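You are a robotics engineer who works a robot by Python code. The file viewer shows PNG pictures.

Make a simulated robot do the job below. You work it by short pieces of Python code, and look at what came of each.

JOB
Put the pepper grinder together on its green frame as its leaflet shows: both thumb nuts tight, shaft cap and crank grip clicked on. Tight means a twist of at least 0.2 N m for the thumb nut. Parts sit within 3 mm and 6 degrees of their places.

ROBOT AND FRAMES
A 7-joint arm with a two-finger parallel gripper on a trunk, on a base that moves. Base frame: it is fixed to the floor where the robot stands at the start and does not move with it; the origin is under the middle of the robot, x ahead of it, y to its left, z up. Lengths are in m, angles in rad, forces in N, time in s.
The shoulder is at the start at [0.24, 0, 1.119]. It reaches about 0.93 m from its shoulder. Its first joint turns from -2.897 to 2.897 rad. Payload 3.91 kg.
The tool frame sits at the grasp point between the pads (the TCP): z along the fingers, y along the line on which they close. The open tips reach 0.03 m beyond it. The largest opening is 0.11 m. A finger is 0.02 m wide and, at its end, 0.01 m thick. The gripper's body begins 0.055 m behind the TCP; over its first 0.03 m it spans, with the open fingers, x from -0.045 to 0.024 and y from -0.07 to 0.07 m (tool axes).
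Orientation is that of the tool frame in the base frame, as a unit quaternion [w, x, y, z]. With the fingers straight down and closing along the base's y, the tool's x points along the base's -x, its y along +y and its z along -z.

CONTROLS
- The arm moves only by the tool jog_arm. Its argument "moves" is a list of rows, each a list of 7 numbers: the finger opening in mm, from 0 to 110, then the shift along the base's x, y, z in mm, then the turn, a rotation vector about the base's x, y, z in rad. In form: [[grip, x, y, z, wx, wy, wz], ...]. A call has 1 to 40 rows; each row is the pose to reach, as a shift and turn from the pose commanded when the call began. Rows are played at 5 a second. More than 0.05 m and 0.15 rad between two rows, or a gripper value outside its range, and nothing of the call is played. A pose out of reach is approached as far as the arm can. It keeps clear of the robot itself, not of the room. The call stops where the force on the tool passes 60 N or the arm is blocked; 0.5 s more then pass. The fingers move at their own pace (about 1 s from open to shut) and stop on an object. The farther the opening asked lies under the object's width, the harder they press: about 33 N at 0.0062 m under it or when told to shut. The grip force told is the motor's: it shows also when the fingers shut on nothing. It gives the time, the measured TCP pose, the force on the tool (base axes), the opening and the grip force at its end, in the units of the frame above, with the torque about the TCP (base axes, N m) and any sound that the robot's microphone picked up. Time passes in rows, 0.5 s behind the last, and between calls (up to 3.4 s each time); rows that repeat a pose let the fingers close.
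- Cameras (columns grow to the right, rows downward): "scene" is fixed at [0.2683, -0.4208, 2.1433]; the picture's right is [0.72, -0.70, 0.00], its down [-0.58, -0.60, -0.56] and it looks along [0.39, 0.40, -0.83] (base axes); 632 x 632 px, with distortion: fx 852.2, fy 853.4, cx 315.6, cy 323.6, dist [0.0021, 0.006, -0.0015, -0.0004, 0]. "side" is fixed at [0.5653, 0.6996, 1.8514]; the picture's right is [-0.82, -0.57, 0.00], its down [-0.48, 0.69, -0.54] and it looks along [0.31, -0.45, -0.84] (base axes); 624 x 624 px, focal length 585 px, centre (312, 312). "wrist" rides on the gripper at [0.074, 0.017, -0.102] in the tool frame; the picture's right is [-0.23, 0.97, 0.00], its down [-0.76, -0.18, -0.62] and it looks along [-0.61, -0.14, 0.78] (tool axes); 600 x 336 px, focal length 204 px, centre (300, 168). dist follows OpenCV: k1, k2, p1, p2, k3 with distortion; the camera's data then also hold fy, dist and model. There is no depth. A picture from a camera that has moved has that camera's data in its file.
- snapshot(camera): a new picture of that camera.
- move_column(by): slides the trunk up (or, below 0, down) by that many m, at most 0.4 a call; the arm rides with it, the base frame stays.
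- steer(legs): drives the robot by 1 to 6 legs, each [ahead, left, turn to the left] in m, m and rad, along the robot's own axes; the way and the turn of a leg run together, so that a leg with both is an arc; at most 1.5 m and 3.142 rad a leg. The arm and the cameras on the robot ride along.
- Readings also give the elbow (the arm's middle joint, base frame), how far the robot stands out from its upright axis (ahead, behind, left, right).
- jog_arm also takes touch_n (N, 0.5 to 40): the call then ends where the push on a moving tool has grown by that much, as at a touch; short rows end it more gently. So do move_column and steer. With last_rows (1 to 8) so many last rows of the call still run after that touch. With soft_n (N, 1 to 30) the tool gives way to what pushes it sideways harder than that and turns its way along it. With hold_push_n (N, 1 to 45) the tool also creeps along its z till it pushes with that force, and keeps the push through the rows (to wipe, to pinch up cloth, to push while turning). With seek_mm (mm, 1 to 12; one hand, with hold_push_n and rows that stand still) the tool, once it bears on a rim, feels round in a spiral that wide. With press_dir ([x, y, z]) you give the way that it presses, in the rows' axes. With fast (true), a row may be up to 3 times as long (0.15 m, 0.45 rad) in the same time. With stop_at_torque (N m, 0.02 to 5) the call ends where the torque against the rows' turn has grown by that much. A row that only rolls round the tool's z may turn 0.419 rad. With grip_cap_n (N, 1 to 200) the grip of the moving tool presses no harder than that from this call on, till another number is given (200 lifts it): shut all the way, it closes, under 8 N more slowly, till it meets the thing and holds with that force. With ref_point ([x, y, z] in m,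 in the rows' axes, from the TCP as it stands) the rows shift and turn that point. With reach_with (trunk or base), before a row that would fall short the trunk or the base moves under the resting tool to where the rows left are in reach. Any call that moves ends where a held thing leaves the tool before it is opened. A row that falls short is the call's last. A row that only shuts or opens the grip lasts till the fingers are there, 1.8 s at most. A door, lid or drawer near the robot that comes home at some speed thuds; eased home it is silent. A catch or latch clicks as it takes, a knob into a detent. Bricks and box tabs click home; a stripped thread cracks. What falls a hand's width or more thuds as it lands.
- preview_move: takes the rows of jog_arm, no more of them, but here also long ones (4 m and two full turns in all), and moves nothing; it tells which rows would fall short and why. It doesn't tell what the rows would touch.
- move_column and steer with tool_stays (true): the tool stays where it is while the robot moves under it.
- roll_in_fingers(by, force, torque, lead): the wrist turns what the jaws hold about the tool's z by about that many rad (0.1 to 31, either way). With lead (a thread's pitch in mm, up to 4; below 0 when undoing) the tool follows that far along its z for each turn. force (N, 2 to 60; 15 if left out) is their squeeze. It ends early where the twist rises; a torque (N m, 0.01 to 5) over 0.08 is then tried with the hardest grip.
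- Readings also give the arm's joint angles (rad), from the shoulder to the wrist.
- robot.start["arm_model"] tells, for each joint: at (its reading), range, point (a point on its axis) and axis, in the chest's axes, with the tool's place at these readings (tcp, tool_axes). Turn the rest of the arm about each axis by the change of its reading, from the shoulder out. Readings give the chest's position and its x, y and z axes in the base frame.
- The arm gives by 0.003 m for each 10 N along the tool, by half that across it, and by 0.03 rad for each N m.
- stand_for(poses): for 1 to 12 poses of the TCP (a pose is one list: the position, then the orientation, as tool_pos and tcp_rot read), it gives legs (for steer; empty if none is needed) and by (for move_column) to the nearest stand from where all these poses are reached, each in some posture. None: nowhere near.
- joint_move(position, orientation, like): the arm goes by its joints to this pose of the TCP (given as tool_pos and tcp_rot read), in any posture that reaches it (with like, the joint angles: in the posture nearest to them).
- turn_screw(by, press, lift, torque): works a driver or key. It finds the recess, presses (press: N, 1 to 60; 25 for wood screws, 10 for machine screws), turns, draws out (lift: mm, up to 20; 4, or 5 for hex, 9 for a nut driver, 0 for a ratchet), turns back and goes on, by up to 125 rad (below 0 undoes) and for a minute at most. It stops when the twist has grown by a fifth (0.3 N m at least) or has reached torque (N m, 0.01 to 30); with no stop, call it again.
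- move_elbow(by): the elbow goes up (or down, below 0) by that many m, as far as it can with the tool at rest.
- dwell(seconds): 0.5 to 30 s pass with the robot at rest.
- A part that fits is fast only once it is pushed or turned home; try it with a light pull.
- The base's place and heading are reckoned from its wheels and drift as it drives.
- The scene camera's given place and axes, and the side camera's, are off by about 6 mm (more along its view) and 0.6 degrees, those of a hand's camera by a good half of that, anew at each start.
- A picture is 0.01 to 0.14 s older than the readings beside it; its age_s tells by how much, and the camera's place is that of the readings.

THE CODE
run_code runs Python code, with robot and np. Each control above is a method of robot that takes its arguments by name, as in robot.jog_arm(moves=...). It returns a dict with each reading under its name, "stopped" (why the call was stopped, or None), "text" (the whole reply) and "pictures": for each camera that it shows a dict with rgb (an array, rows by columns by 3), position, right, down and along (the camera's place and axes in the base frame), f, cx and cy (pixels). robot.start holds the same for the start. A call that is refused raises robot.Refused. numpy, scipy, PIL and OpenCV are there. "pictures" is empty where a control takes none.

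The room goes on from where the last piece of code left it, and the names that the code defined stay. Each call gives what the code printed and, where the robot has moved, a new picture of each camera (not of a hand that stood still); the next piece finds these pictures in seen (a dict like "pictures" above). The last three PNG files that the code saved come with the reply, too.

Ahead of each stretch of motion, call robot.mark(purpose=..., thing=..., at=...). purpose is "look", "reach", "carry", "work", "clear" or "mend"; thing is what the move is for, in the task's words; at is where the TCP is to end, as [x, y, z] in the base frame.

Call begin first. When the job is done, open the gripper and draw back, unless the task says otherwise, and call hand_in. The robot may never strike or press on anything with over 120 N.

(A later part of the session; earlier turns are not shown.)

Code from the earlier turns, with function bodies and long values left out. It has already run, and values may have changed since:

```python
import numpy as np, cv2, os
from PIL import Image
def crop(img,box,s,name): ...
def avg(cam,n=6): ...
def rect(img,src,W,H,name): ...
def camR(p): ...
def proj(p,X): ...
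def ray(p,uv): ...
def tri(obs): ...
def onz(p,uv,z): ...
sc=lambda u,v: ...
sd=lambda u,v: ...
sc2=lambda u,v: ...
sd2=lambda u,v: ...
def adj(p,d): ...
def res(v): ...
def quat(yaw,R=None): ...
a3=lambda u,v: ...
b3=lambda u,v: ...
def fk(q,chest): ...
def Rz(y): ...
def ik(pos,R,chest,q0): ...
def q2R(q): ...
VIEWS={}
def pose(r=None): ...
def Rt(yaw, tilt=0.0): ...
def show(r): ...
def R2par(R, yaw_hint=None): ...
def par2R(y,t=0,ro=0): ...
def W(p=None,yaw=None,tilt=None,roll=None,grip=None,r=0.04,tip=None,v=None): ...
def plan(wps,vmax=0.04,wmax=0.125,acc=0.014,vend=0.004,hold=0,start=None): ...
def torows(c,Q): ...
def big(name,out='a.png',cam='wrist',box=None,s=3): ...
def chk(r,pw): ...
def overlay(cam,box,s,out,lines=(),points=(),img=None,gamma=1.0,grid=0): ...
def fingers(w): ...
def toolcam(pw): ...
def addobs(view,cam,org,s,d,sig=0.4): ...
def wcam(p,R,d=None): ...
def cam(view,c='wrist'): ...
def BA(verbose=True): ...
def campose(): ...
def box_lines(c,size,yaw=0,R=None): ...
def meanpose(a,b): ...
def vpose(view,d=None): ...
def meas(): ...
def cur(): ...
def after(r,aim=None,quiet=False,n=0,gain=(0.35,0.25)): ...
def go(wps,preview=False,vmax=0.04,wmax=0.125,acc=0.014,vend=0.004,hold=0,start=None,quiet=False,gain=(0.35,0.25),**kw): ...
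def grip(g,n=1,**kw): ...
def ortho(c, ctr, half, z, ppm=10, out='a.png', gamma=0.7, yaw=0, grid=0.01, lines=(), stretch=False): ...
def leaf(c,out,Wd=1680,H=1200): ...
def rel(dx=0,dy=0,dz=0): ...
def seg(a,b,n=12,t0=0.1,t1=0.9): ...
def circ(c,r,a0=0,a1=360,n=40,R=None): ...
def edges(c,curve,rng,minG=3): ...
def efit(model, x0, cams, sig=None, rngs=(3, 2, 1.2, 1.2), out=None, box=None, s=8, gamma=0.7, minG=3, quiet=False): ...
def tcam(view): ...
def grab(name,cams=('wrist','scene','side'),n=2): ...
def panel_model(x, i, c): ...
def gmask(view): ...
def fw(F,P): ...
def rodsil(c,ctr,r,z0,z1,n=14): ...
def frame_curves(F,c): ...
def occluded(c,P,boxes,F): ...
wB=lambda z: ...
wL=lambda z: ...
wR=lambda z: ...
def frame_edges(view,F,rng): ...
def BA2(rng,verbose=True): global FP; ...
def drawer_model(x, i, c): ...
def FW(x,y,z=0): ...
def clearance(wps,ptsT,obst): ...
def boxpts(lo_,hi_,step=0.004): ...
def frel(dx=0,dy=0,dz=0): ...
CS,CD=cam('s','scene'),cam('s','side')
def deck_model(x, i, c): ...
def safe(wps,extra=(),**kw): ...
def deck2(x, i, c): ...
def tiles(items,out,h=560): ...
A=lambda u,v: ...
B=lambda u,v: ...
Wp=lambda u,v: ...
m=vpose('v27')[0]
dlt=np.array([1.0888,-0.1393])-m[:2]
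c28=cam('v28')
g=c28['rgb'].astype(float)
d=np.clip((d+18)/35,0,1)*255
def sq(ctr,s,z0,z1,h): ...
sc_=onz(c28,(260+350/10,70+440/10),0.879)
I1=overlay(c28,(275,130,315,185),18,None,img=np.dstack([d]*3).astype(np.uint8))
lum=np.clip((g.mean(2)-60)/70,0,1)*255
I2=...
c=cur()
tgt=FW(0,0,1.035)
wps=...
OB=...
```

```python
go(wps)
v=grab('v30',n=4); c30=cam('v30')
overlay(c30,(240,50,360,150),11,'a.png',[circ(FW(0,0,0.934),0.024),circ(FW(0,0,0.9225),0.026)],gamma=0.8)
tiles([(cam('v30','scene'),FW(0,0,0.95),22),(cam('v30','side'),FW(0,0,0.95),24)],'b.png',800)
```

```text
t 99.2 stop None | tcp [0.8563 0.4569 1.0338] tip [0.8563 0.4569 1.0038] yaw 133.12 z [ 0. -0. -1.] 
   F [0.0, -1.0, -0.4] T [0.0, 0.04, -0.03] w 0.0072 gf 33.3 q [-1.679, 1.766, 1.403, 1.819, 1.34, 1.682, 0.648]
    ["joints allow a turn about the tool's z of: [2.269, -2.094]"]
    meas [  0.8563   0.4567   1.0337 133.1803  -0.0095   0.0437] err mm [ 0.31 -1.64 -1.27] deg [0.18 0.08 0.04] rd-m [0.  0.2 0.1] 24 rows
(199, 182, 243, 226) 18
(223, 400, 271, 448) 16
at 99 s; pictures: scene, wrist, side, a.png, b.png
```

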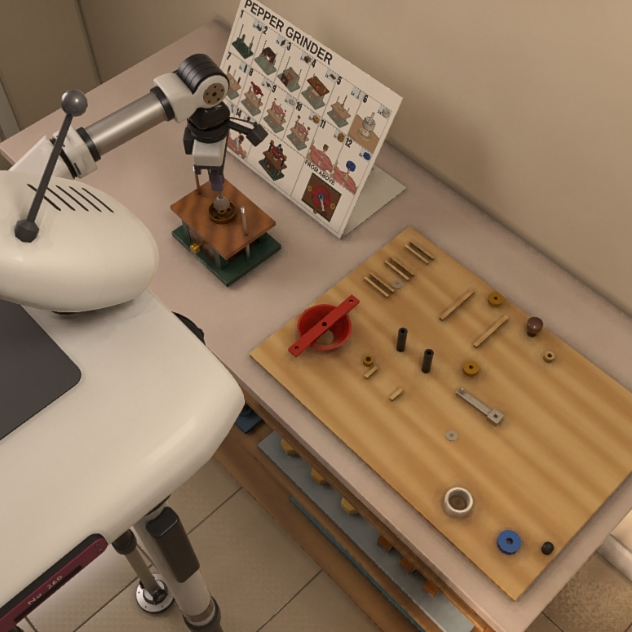

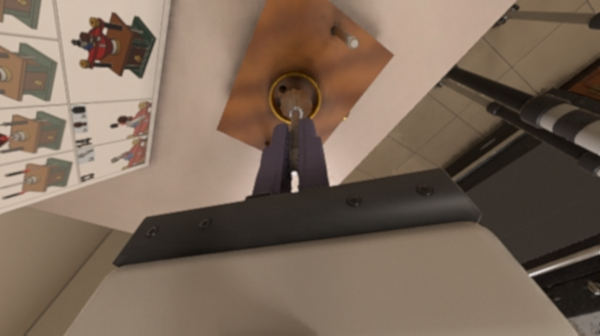

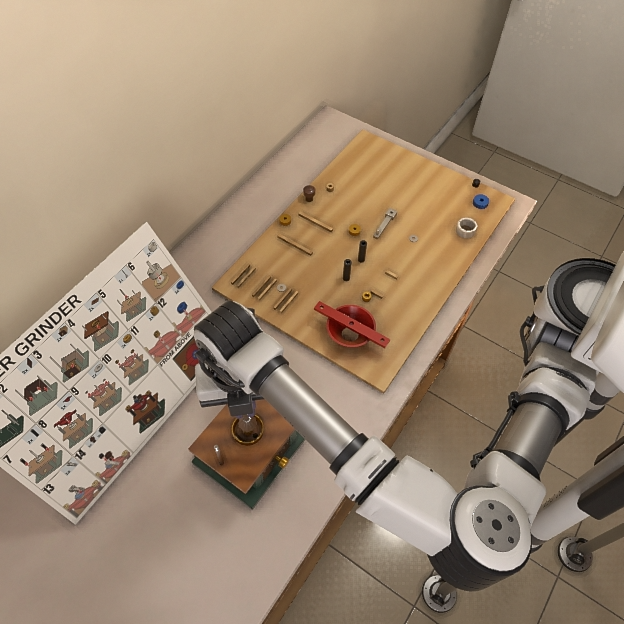

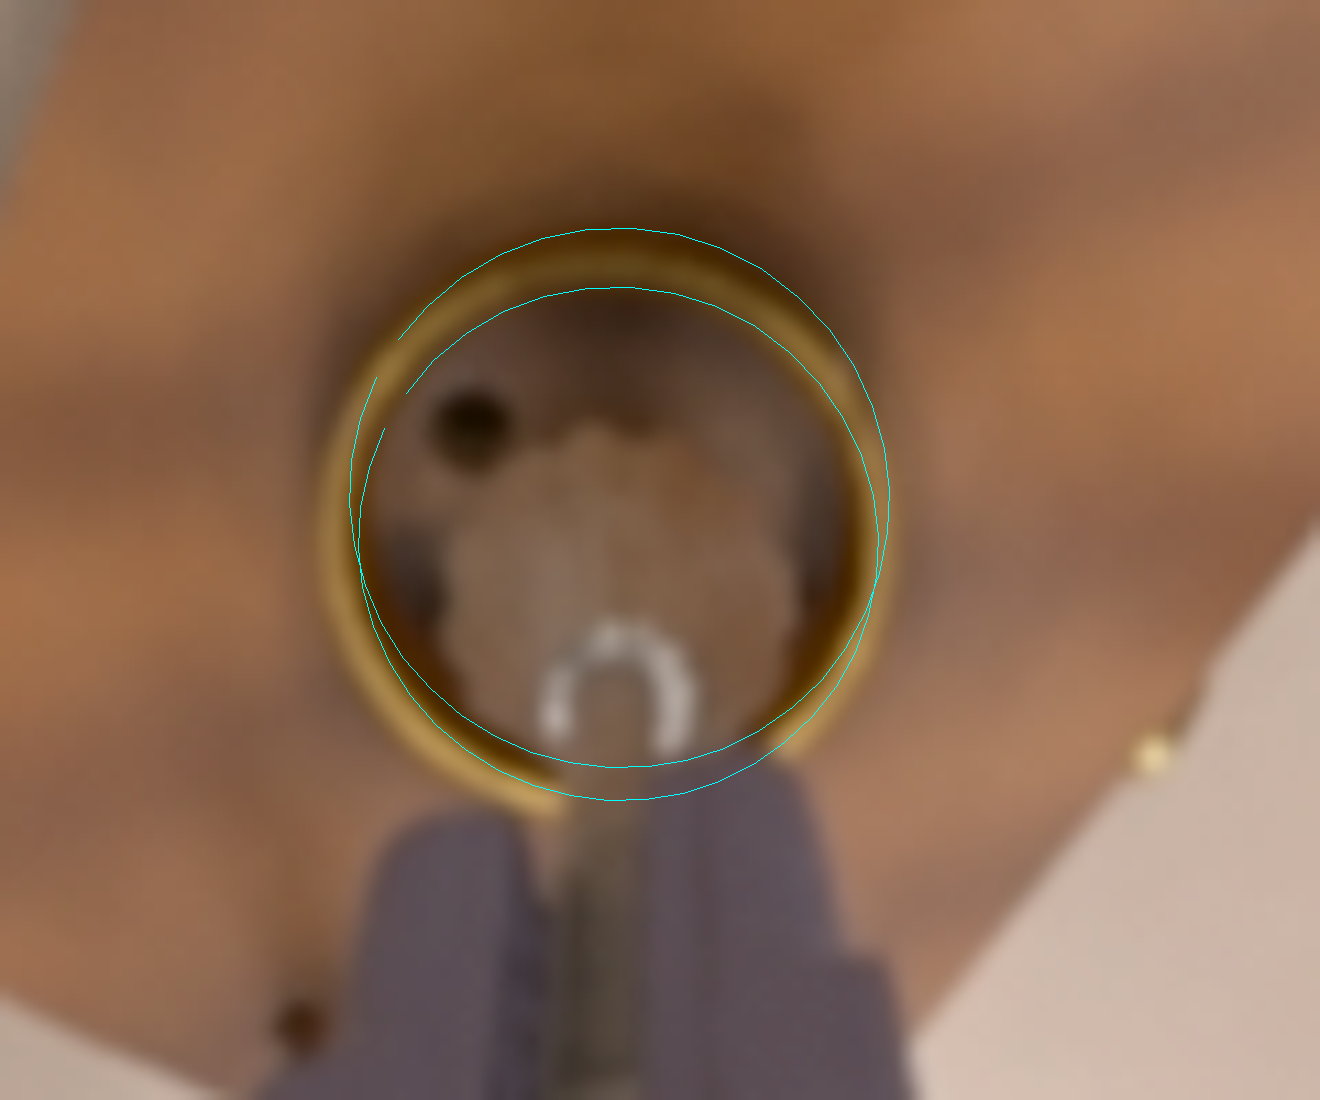

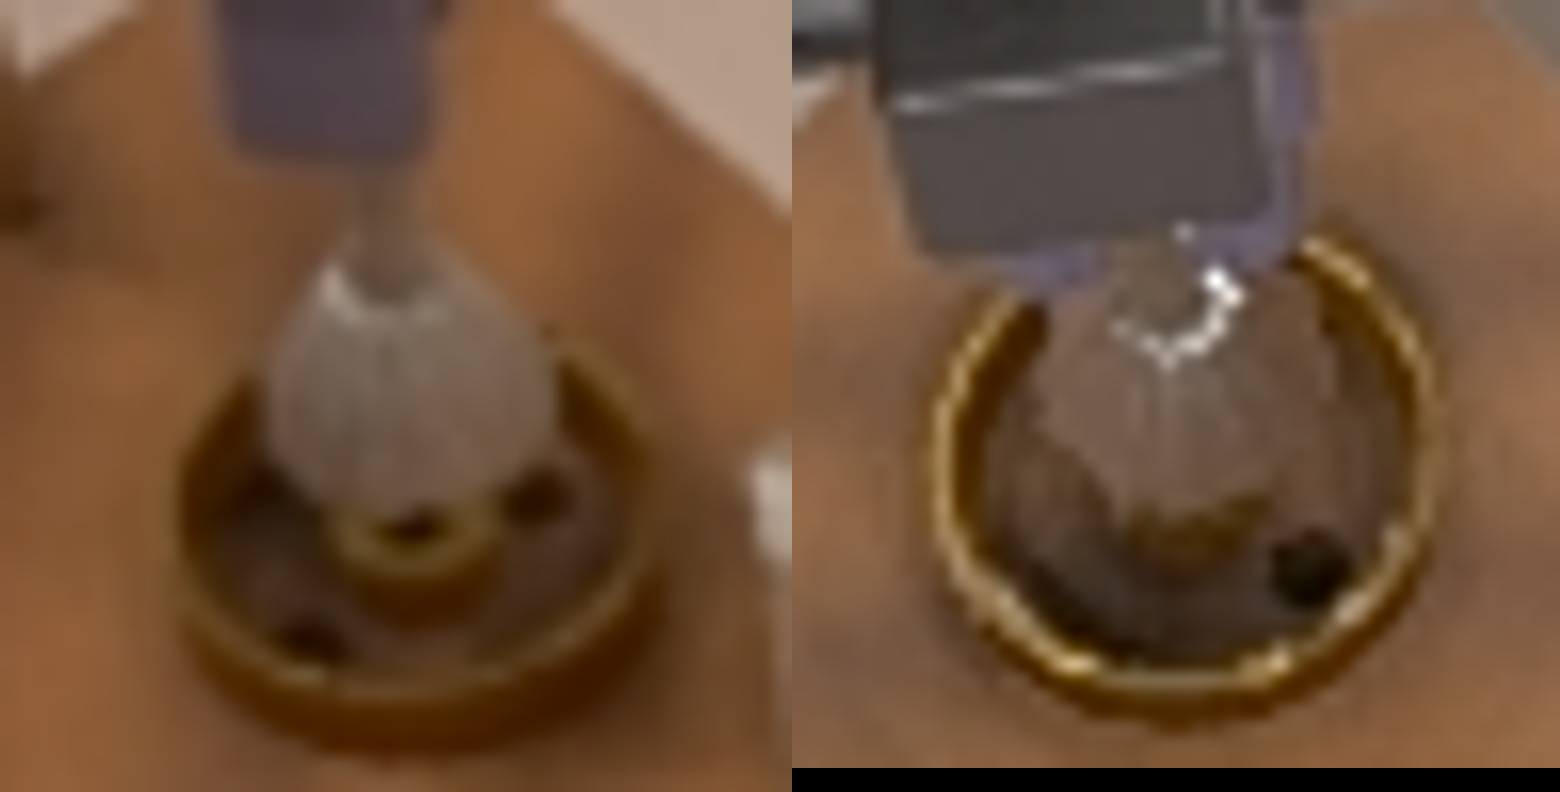

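```python
t30=tcam('v30'); zc=vpose('v30')[0][2]
def camaz(c,p): return np.degrees(np.arctan2(c['position'][1]-p[1],c['position'][0]-p[0]))
def seat(x,i,c):
    o=x[:3]/1000; a=camaz(c,o); return [circ(o,x[3]/1000,a-125,a+150,50)]
xs=efit(seat,[0,1.6,(0.9342-zc)*1000,24.05],[t30],[2,2,.3,.1],rngs=(2,1.2,1),out='a.png',s=10)
print('conetop',onz(t30,(240+618/11,50+703/11),-0.0667)*1000)
t29=tcam('v29'); overlay(t29,(270,80,320,130),14,'b.png',[circ([0,0,-0.0667],0.005),circ([0,0,-0.0877],0.0155)],gamma=0.8)
overlay(t30,(270,80,320,130),14,'c.png',[circ([0,0,-0.0667],0.005),circ([0,0,-0.0877],0.0155)],gamma=0.8)
```

```text
fit [  0.9107   1.4221 -99.5717  23.8407] +- [0.0878 0.1301 0.3103 0.0653] rms px 0.16
conetop [ -0.2791   0.761  -66.7   ]
at 99 s; pictures: a.png, b.png, c.png
```

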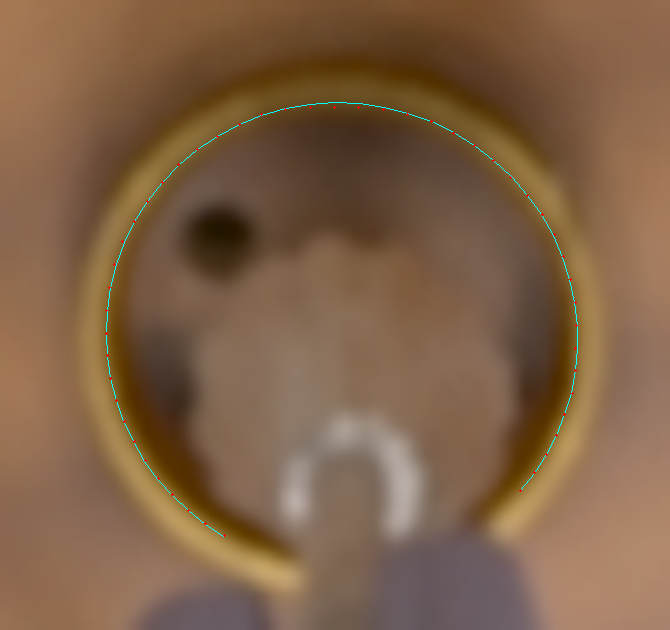

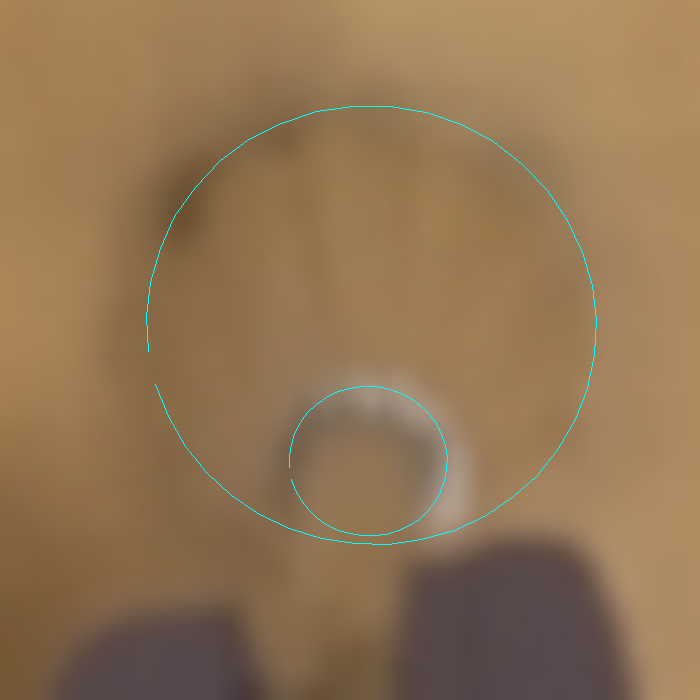

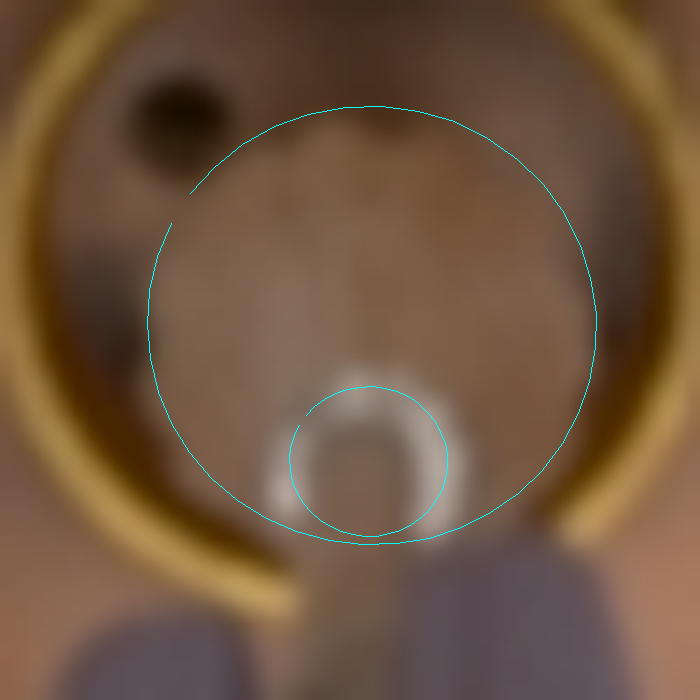

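```python
go([W(rel(1.1,0.9,-1),r=0.001),W(rel(1.1,0.9,-18))],vmax=0.003,vend=0.002,touch_n=3)
v=grab('v31',n=2)
```

```text
t 100.9 stop None | tcp [0.8567 0.4592 1.0158] tip [0.8567 0.4592 0.9858] yaw 133.12 z [ 0. -0. -1.] 
   F [-0.7, 0.4, -1.9] T [0.02, 0.04, -0.02] w 0.0072 gf 33.0 q [-1.679, 1.745, 1.431, 1.827, 1.368, 1.662, 0.648]
    ["joints allow a turn about the tool's z of: [2.269, -2.443]"]
    meas [  0.8562   0.4593   1.0161 133.0691  -0.0422   0.0011] err mm [-0.96  0.64 -0.45] deg [ 0.02  0.03 -0.01] rd-m [ 0.5 -0.1 -0.3] 7 rows
at 101 s; pictures: scene, wrist, side
```

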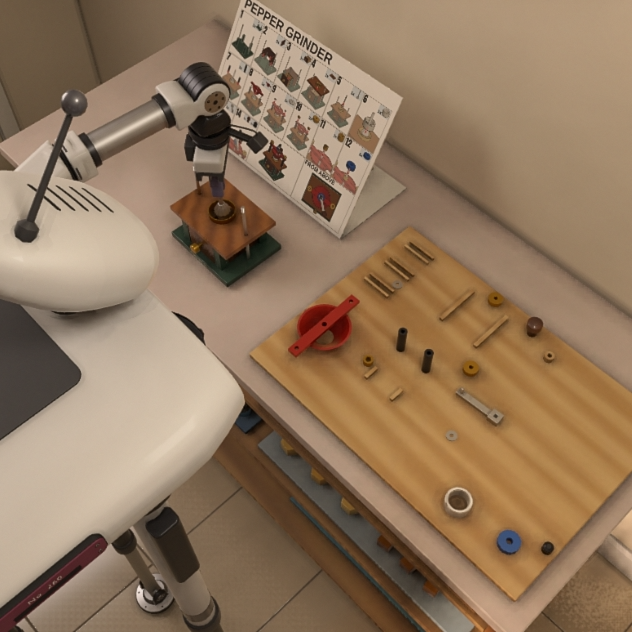

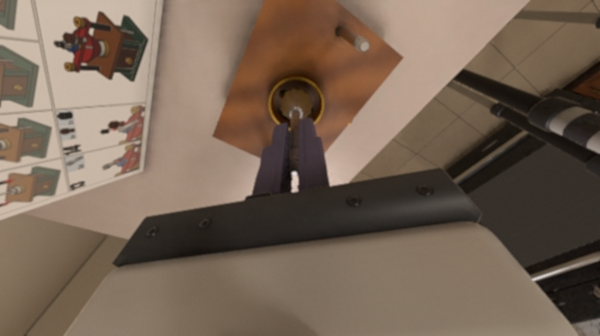

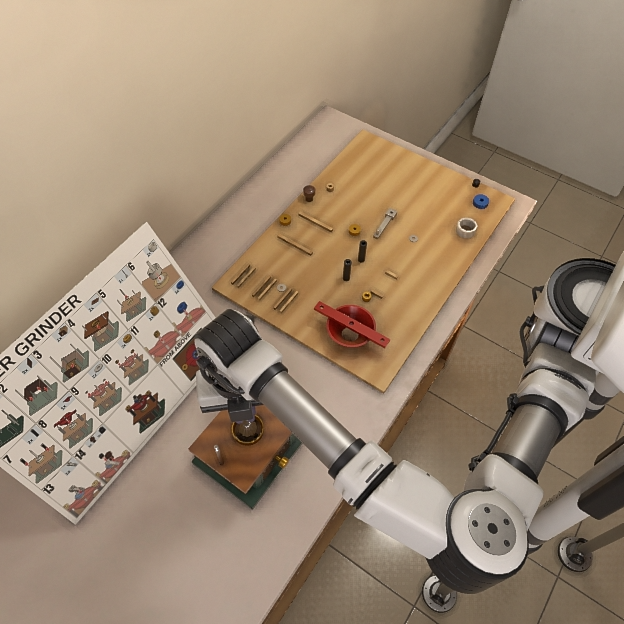

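```python
t31=tcam('v31')
I1=overlay(t30,(260,70,330,140),10,None,[circ([0,0,-0.0667],0.005),circ([0,0,-0.0877],0.0155)],gamma=0.8)
I2=overlay(t31,(260,70,330,140),10,None,[circ([0,0,-0.0667],0.005),circ([0,0,-0.0877],0.0155)],gamma=0.8)
Image.fromarray(np.hstack([np.array(I1),np.array(I2)])).save('a.png')
zc=vpose('v31')[0][2]
xs=efit(seat,[0,0,(0.9342-zc)*1000,24.0],[t31],[2,2,.3,.1],rngs=(2,1.2,1))
go([W(rel(0,0,-6))],vmax=0.002,vend=0.002,touch_n=3)
v=grab('v32',n=2)
tiles([(cam('v32','scene'),FW(0,0,0.95),22),(cam('v32','side'),FW(0,0,0.95),24)],'b.png',800)
```

```text
fit [  0.1929  -0.1551 -81.9618  23.8486] +- [0.0944 0.1408 0.3159 0.0698] rms px 0.15
t 101.9 stop stopped in row 2: the force on the tool changed by as much as was asked; the commanded pose now lies on the row's line, as far along as the tool got | tcp [0.8567 0.4591 1.0154] tip [0.8567 0.4592 0.9854] yaw 133.12 z [ 0.0008  0.0018 -1.    ] 
   F [-0.8, 1.8, -0.4] T [0.04, 0.03, -0.04] w 0.0072 gf 33.2 q [-1.679, 1.744, 1.433, 1.827, 1.37, 1.66, 0.646]
    ["joints allow a turn about the tool's z of: [2.269, -2.618]", "stopped in row 2: the force on the tool changed by as much as was asked; the commanded pose now lies on the row's line, as far along as the tool got"]
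    meas [  0.8568   0.4589   1.0152 133.1267  -0.0836   0.062 ] err mm [-0.    0.02  4.83] deg [ 0.08 -0.02  0.05] rd-m [-0.1  0.2  0.2] 3 rows
(199, 182, 243, 226) 18
(223, 400, 271, 448) 16
at 102 s; pictures: scene, wrist, side, a.png, b.png
```

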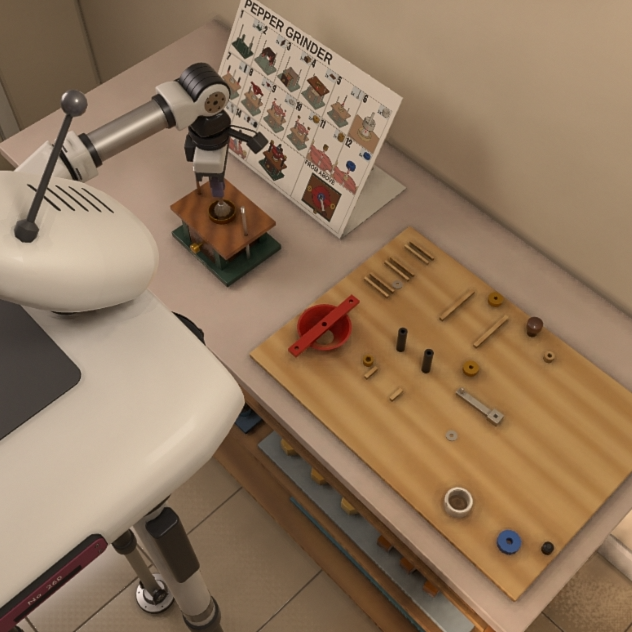

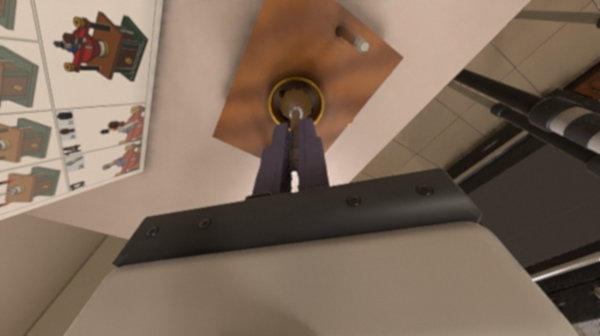

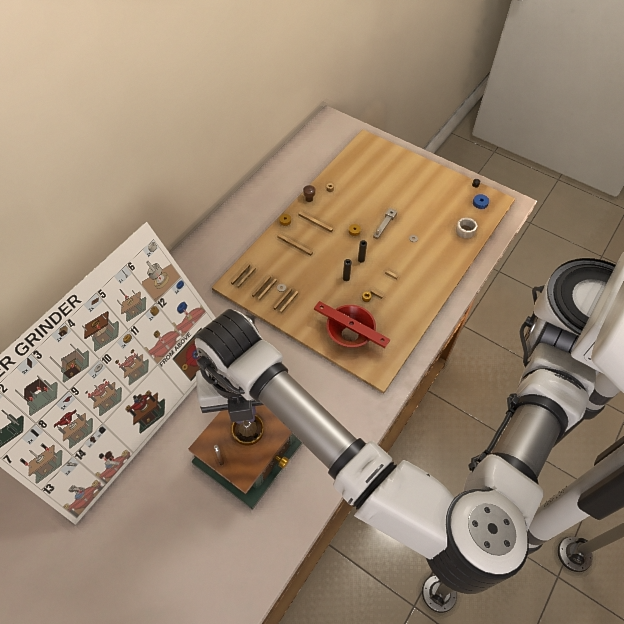

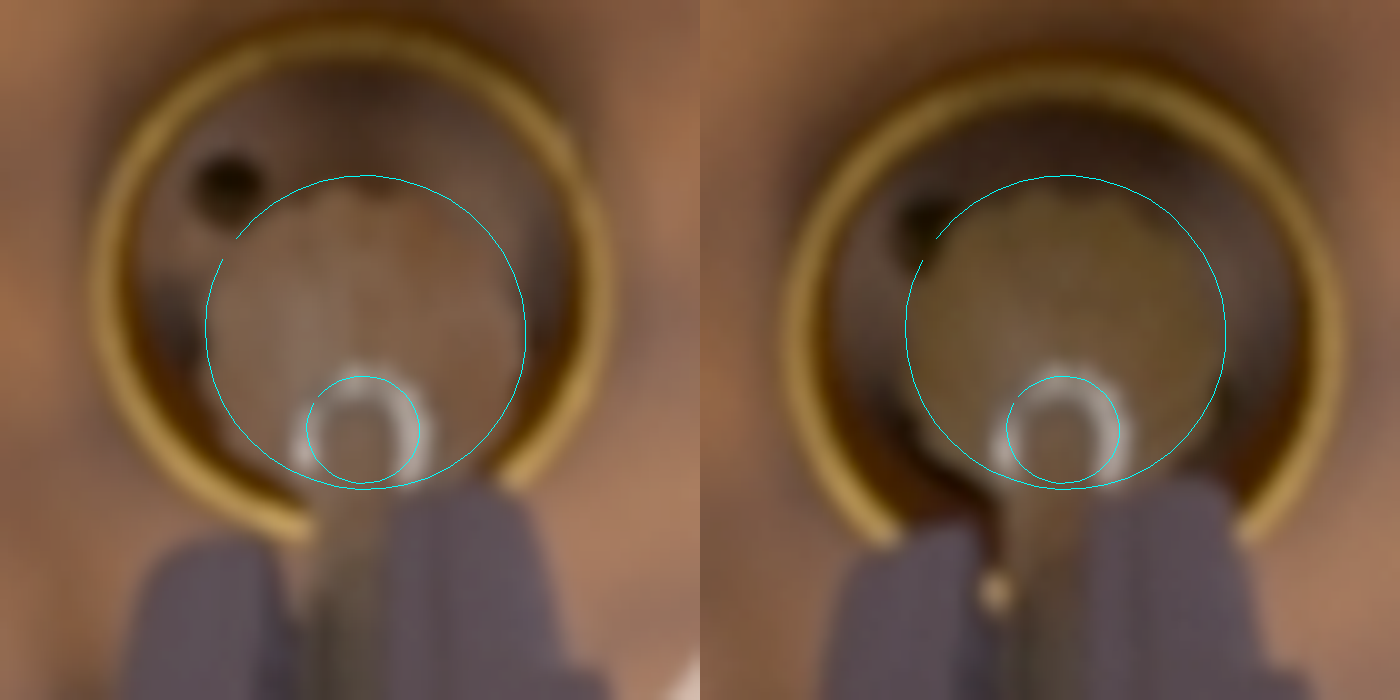

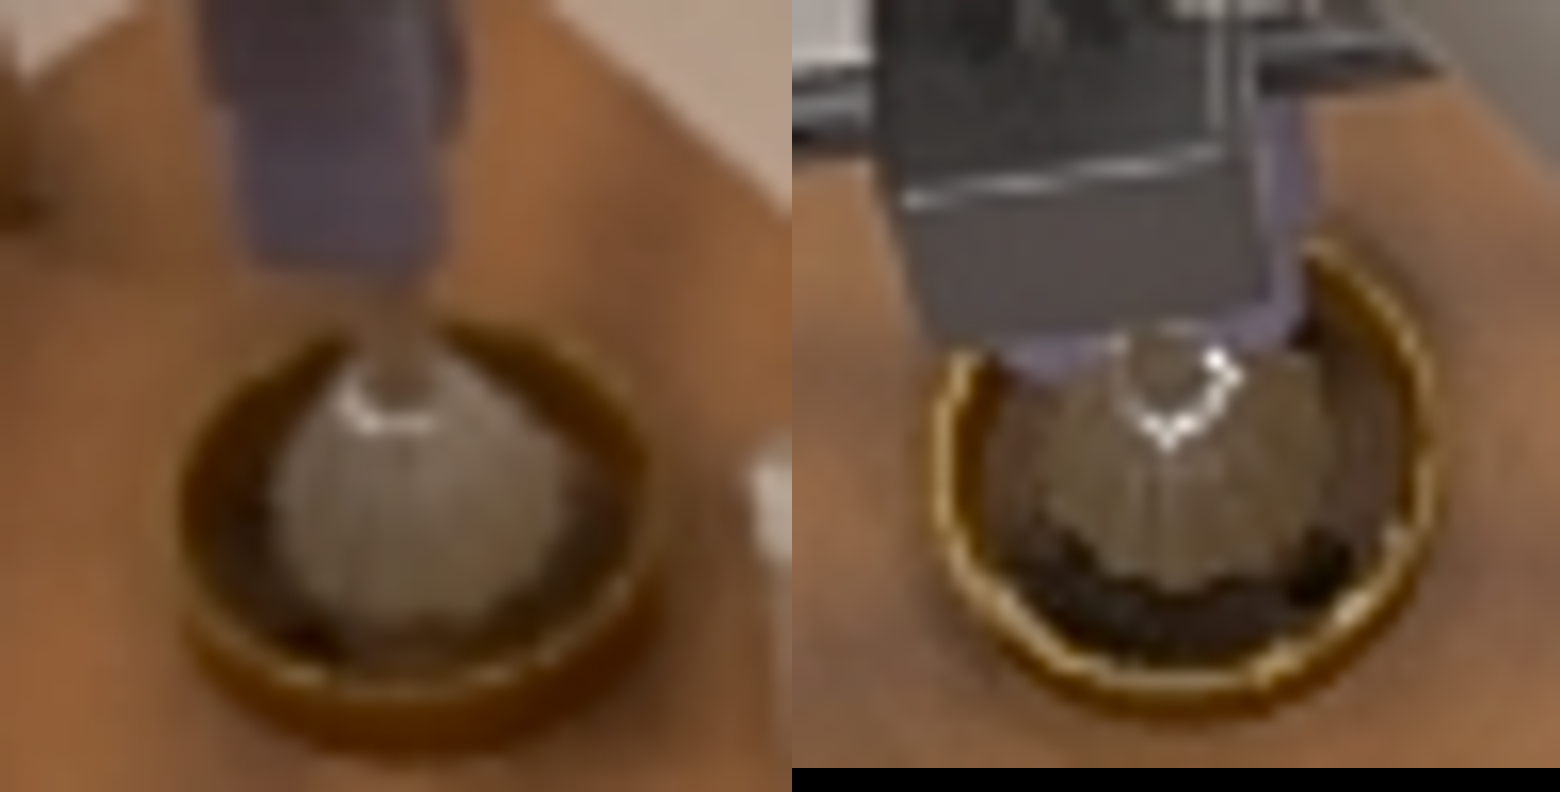

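```python
robot.mark(purpose='clear',thing='shaft',at=[0.8567,0.459,1.09])
grip(24)
v=grab('v33')
def ringm(x,i,c):
    o=x[:3]/1000; a=camaz(c,o)
    if i==0: return [circ(o,x[3]/1000,0,360,40),circ(o-[0,0,x[5]/1000],x[3]/1000,a-50,a+50,12)]
    return [circ(o,x[3]/1000,0,360,40),circ(o-[0,0,x[5]/1000],x[3]/1000,a-50,a+50,12)]
xr=efit(ringm,[770.4,-206.1,871.5,23,18,22.5],[CS,CD,cam('v19'),cam('v0')],[1,1,1,1,1,1],rngs=(1.5,1,1),out='a.png',s=8)
```

```text
t 102.7 stop None | tcp [0.8573 0.458  1.0171] tip [0.8573 0.4581 0.9871] yaw 133.12 z [-0.0002  0.0045 -1.    ] 
   F [-1.0, 0.4, 0.4] T [0.03, 0.03, -0.01] w 0.0242 gf 0.0 q [-1.677, 1.745, 1.433, 1.827, 1.37, 1.66, 0.644]
    ['mean force: [-0.36, 0.18, 0.06]', "joints allow a turn about the tool's z of: [2.269, -2.618]"]
    meas [  0.8571   0.4576   1.0163 133.1131  -0.1771   0.1052] err mm [ 0.21 -1.3   1.03] deg [-0.01 -0.09  0.04] rd-m [0.2 0.4 0.8] 0 rows
fit [ 769.9727 -206.3291  871.6644   20.874    18.       21.6248] +- [0.0883 0.1023 0.1128 0.0695 1.     0.2158] rms px 0.44
at 103 s; pictures: scene, wrist, side, a.png
```

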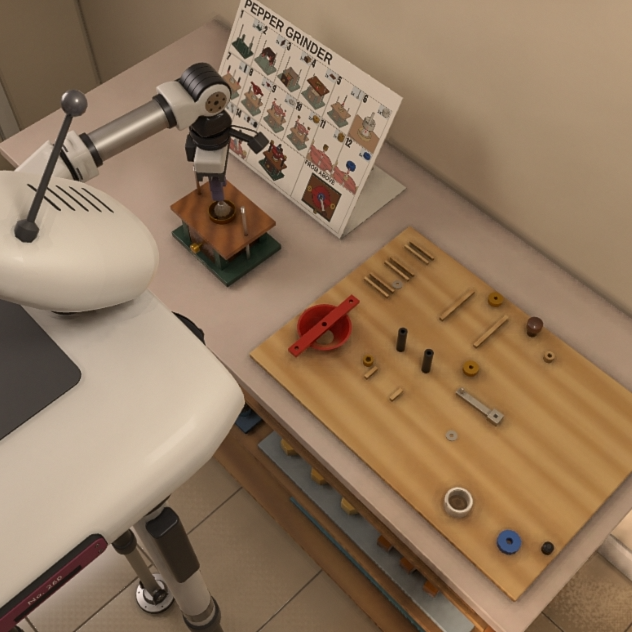

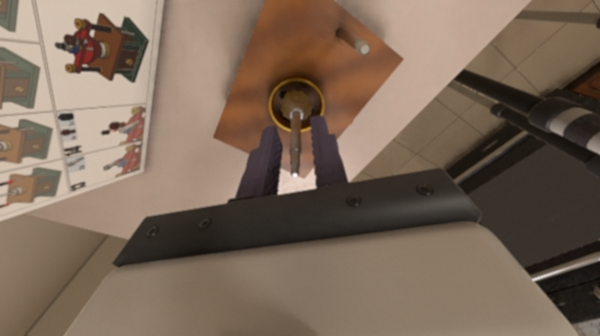

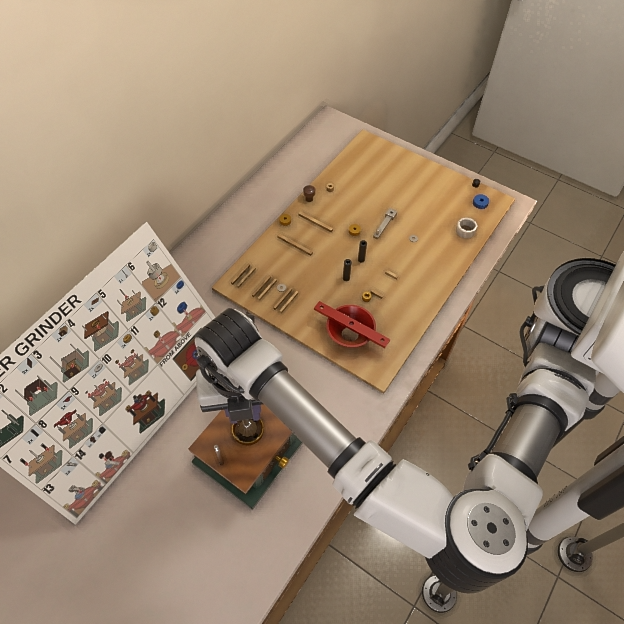

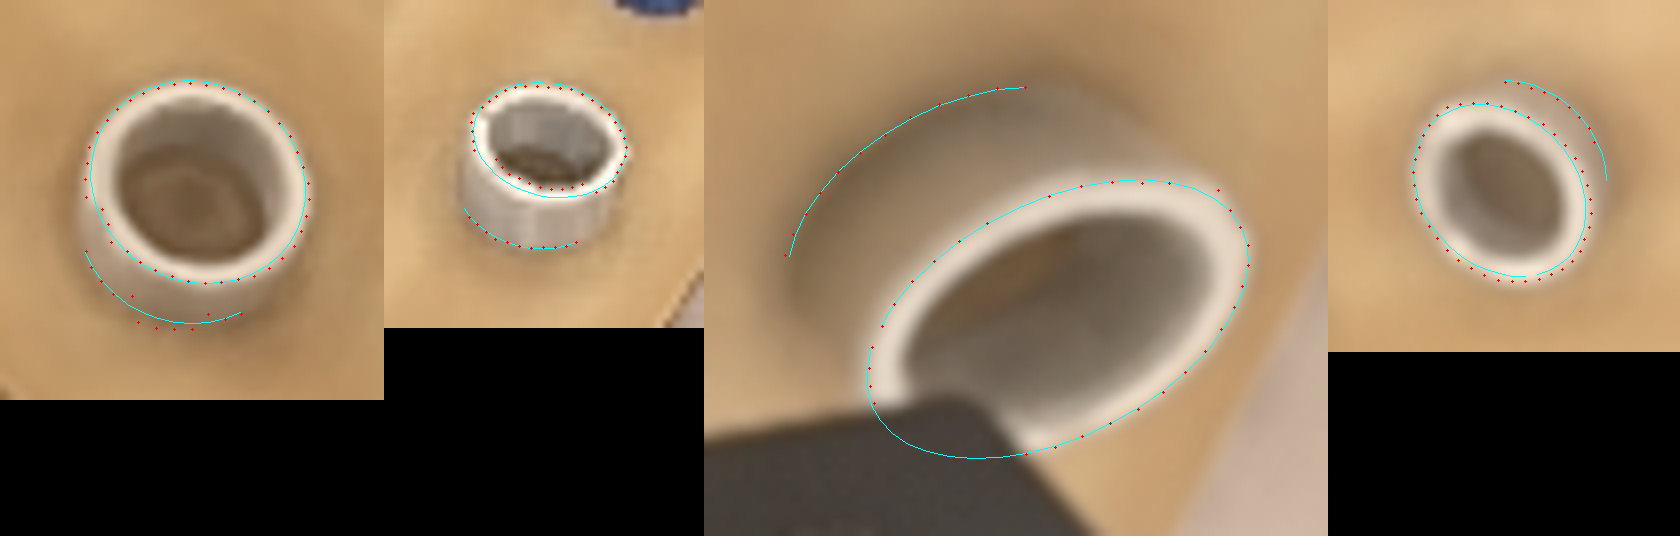

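```python
c33=cam('v33'); overlay(c33,(275,130,320,190),16,'b.png',gamma=0.7)
def hx(yaw): return np.array([-np.cos(np.radians(yaw)),-np.sin(np.radians(yaw)),0])   # horizontal direction of tool +x
RG=np.array([0.770,-0.2063,0.869])+0.003*hx(150)
robot.mark(purpose='reach',thing='white grinding ring',at=list(RG-0.03*Rt(150,25)[:,2]))
c=cur()
wps=[W([c[0],c[1],1.10],r=0.02),W([0.85,0.33,1.10],r=0.06),W([0.81,0.0,1.03],r=0.12,yaw=145,tilt=15,grip=50),W(tip=RG+[0,0,0.085],yaw=150,tilt=25,roll=0,grip=60,r=0.04),W(tip=RG+[0,0,0.025],v=0.025)]
safe(wps,extra=[W(tip=RG)],vmax=0.045)
v=grab('v34'); c34=cam('v34')
xr=efit(lambda x,i,c:[circ(x[:3]/1000,x[3]/1000,0,360,40),circ(x[:3]/1000,x[4]/1000,0,360,40)],[770,-206.3,871.7,21.3,17.5],[c34],[2,2,.3,1,1],rngs=(2,1.2,1),out='a.png',s=10)
```

```text
t 107.6 stop None | tcp [ 0.7609 -0.2003  0.9205] tip [ 0.772  -0.2067  0.8934] yaw 149.92 z [ 0.369  -0.2143 -0.9044] 
   F [-0.3, -0.1, 0.3] T [0.01, 0.02, -0.01] w 0.0623 gf 0.1 q [-0.155, 1.845, 1.712, 2.354, 1.923, 1.335, -1.761]
    ["joints allow a turn about the tool's z of: [4.887, -1.571]"]
    meas [  0.761   -0.201    0.9207 149.864   25.2905  -0.0571] err mm [-0.65  0.47 -0.44] deg [-0.14  0.29 -0.06] rd-m [-0.1  0.7 -0.2] 21 rows
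fit [ 770.274  -206.3958  871.695    21.2384   16.7719] +- [0.0858 0.0794 0.2999 0.0818 0.0825] rms px 0.45
at 108 s; pictures: scene, wrist, side, b.png, a.png
```

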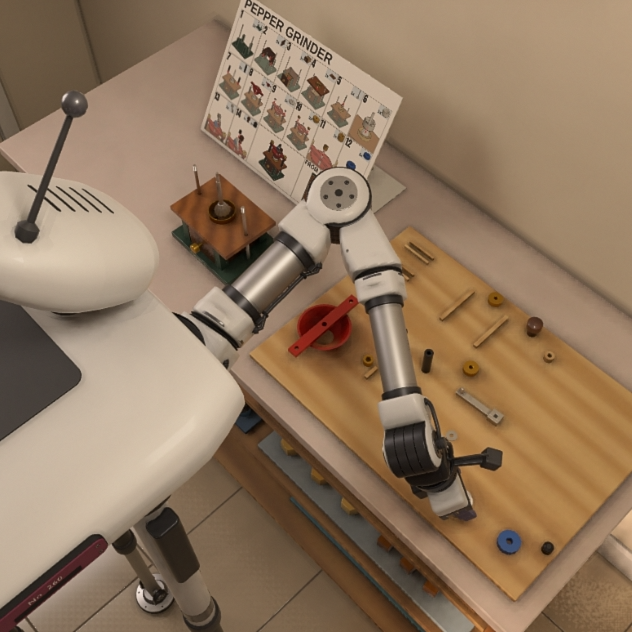

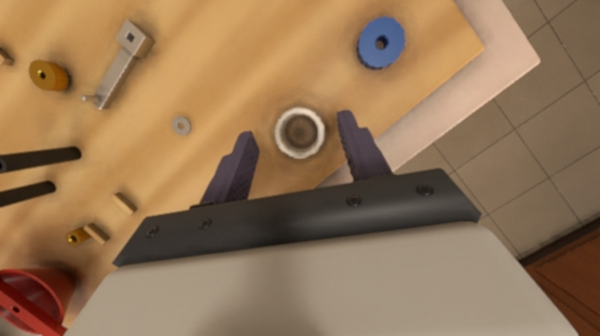

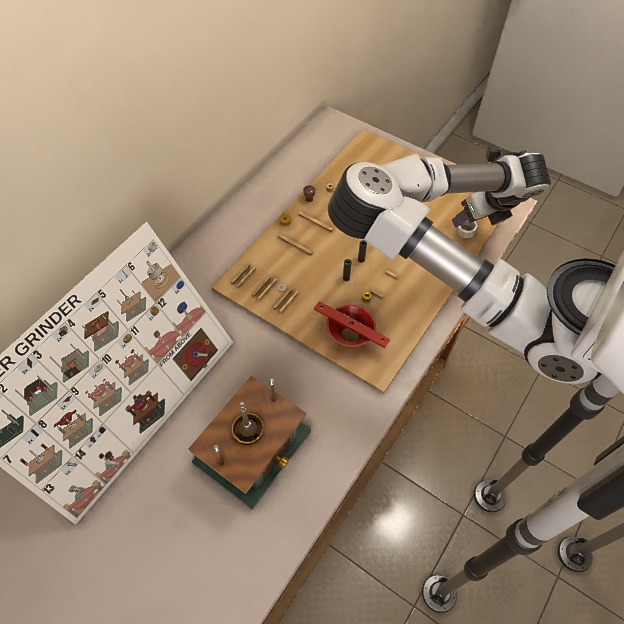

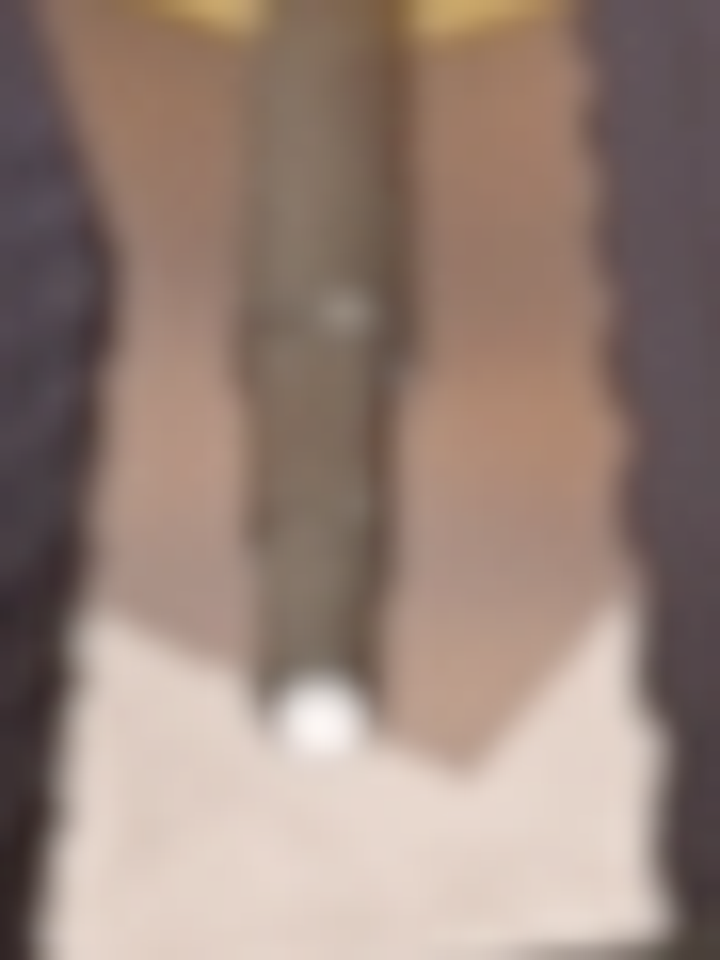

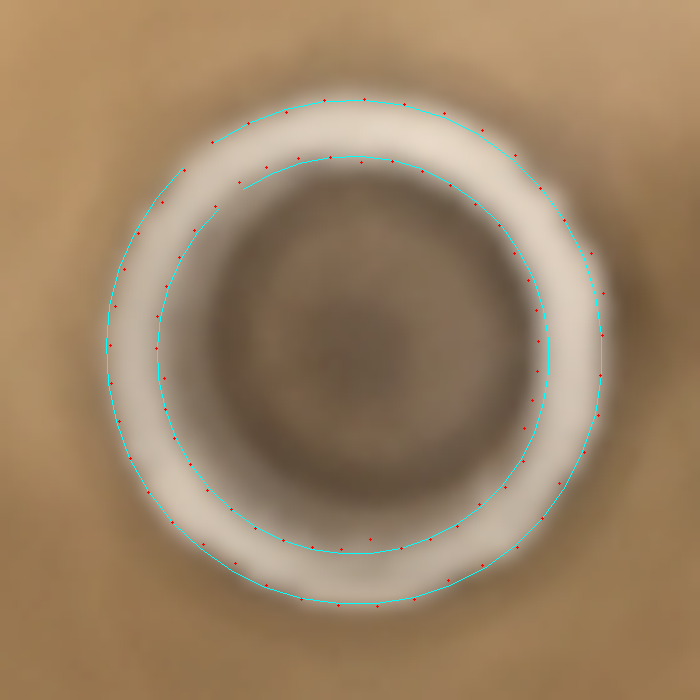

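```python
def off_est(view):  # filtered estimate minus this picture's pose
    return VIEWS[view]['est'][:3]-vpose(view)[0]
RG=np.array([xr[0]/1000,xr[1]/1000,0.869])+0.003*hx(150)+off_est('v34')*[1,1,0]
go([W(tip=RG,tilt=25,roll=0,grip=52)],vmax=0.012)
grip(0)
v=grab('v35'); t35=tcam('v35'); zc=vpose('v35')[0][2]
def ring_in(x,i,c):
    o=x[:3]/1000;a=cur()[3]+180
    return [circ(o,x[3]/1000,a-60,a+60,20),circ(o,x[3]/1000,a+130,a+230,16),circ(o,x[4]/1000,a-60,a+60,20),circ(o,x[4]/1000,a+120,a+240,20)]
e0=np.r_[xr[:2]-vpose('v35')[0][:2]*1000,871.7-zc*1000]
xh=efit(ring_in,[*e0,21.2,16.8],[t35],[2,2,.3,.3,.5],rngs=(2,1.2,1),out='a.png',s=10); print(e0)
```

```text
t 108.5 stop None | tcp [ 0.7626 -0.2006  0.8958] tip [ 0.7736 -0.207   0.8686] yaw 149.95 z [ 0.367  -0.2136 -0.9054] 
   F [1.0, 0.8, 0.3] T [0.01, -0.02, 0.02] w 0.052 gf 0.1 q [-0.138, 1.808, 1.778, 2.347, 1.995, 1.323, -1.784]
    ["joints allow a turn about the tool's z of: [4.887, -1.571]"]
    meas [  0.7622  -0.2005   0.8962 149.9148  25.1598  -0.0378] err mm [-0.15  1.38  0.04] deg [-0.05  0.16 -0.04] rd-m [ 0.4 -0.1 -0.4] 3 rows
t 109.7 stop None | tcp [ 0.7625 -0.2006  0.896 ] tip [ 0.7736 -0.207   0.8689] yaw 149.92 z [ 0.369  -0.2143 -0.9044] 
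   F [-0.3, -0.2, -0.2] T [0.03, -0.01, -0.01] w 0.0414 gf 32.6 q [-0.138, 1.808, 1.778, 2.347, 1.995, 1.323, -1.784]
    ['mean force: [-0.2, 0.02, 0.16]', "joints allow a turn about the tool's z of: [4.887, -1.571]"]
    meas [  0.7621  -0.2005   0.8965 149.898   25.2328  -0.0228] err mm [-0.19  0.88  0.27] deg [-0.06  0.19 -0.01] rd-m [ 0.4 -0.1 -0.5] 0 rows
fit [  8.4205  -4.8728 -24.7445  21.5644  17.2349] +- [0.0585 0.0886 0.3059 0.0765 0.066 ] rms px 0.40
[  8.1987  -5.9119 -24.779 ]
at 110 s; pictures: scene, wrist, side, a.png
```

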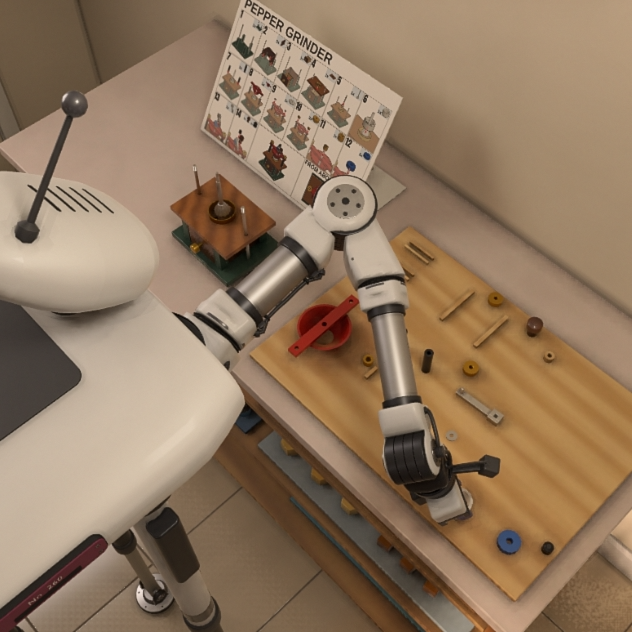

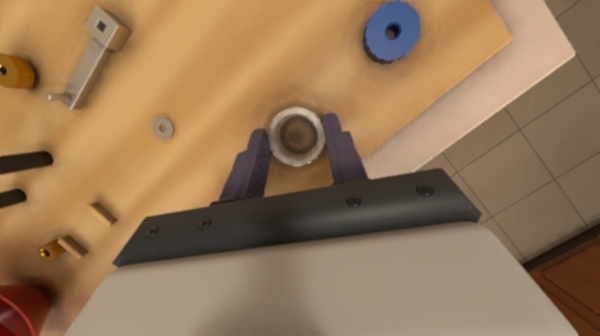

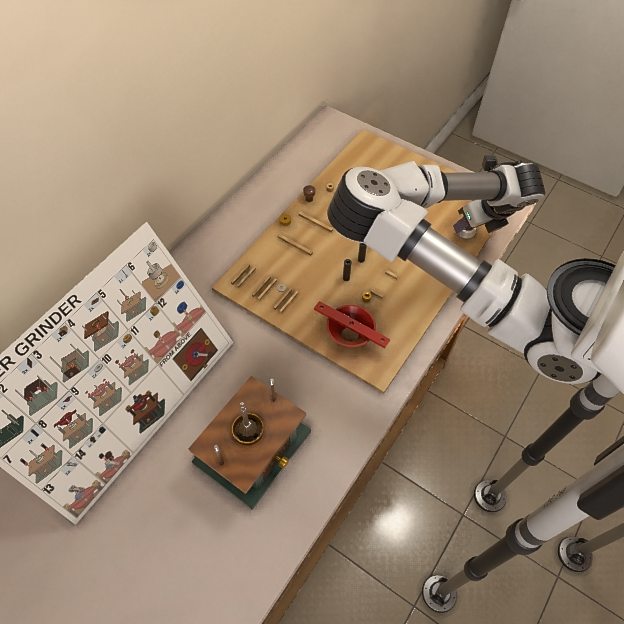

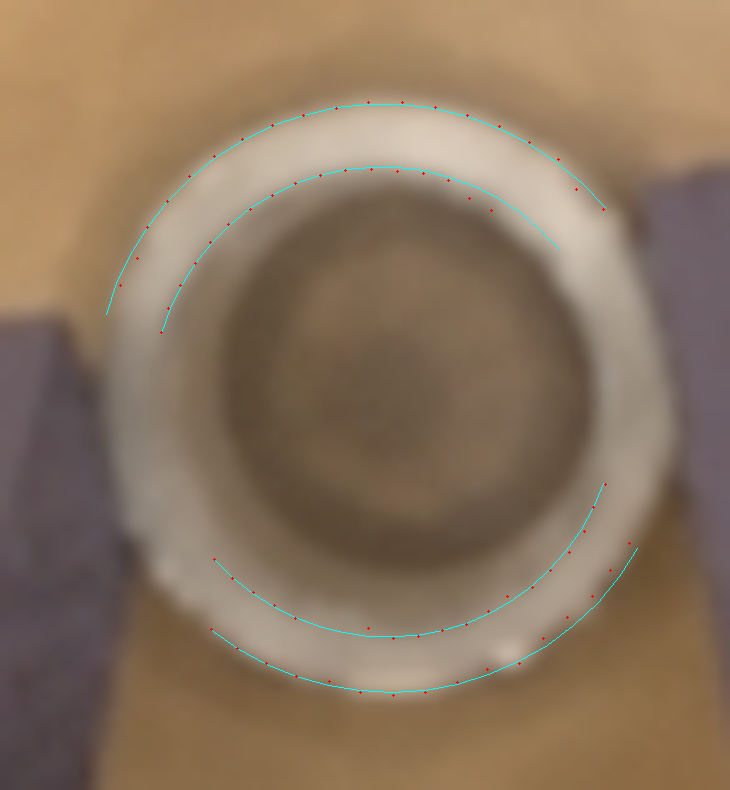

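```python
SC=np.array([0.8564,0.4587])
c=cur(); tg=np.r_[SC,0]-0.00973*hx(179)
robot.mark(purpose='carry',thing='white grinding ring',at=[tg[0],tg[1],0.9695])
wps=[W([c[0]+0.005,c[1],1.0],r=0.06),W([0.85,0.10,1.09],r=0.15,yaw=165),W([tg[0],tg[1],1.115],yaw=179,r=0.025),W([tg[0],tg[1],1.0],v=0.022)]
safe(wps,extra=[W([tg[0],tg[1],0.9695])],vmax=0.04)
v=grab('v36'); t36=tcam('v36'); zc=vpose('v36')[0][2]
overlay(t36,(240,80,360,190),10,'a.png',[circ(np.r_[0.00973*hx(179)[:2],0.9342-zc],r_) for r_ in(0.0239,0.026)],gamma=0.8)
```

```text
t 115.3 stop None | tcp [0.8465 0.4589 1.001 ] tip [0.8591 0.4586 0.9738] yaw 179.14 z [ 0.4197 -0.0089 -0.9076] 
   F [-0.6, 0.3, -0.9] T [0.0, 0.0, -0.02] w 0.0414 gf 32.8 q [-1.861, 1.311, 1.203, 2.075, 1.689, 1.583, -0.126]
    ["joints allow a turn about the tool's z of: [3.142, -2.967]"]
    meas [  0.8465   0.4582   1.001  179.1577  24.8086  -0.2119] err mm [-0.21 -0.69  0.98] deg [ 0.16 -0.28 -0.2 ] rd-m [0.  0.7 0. ] 26 rows
at 115 s; pictures: scene, wrist, side, a.png
```

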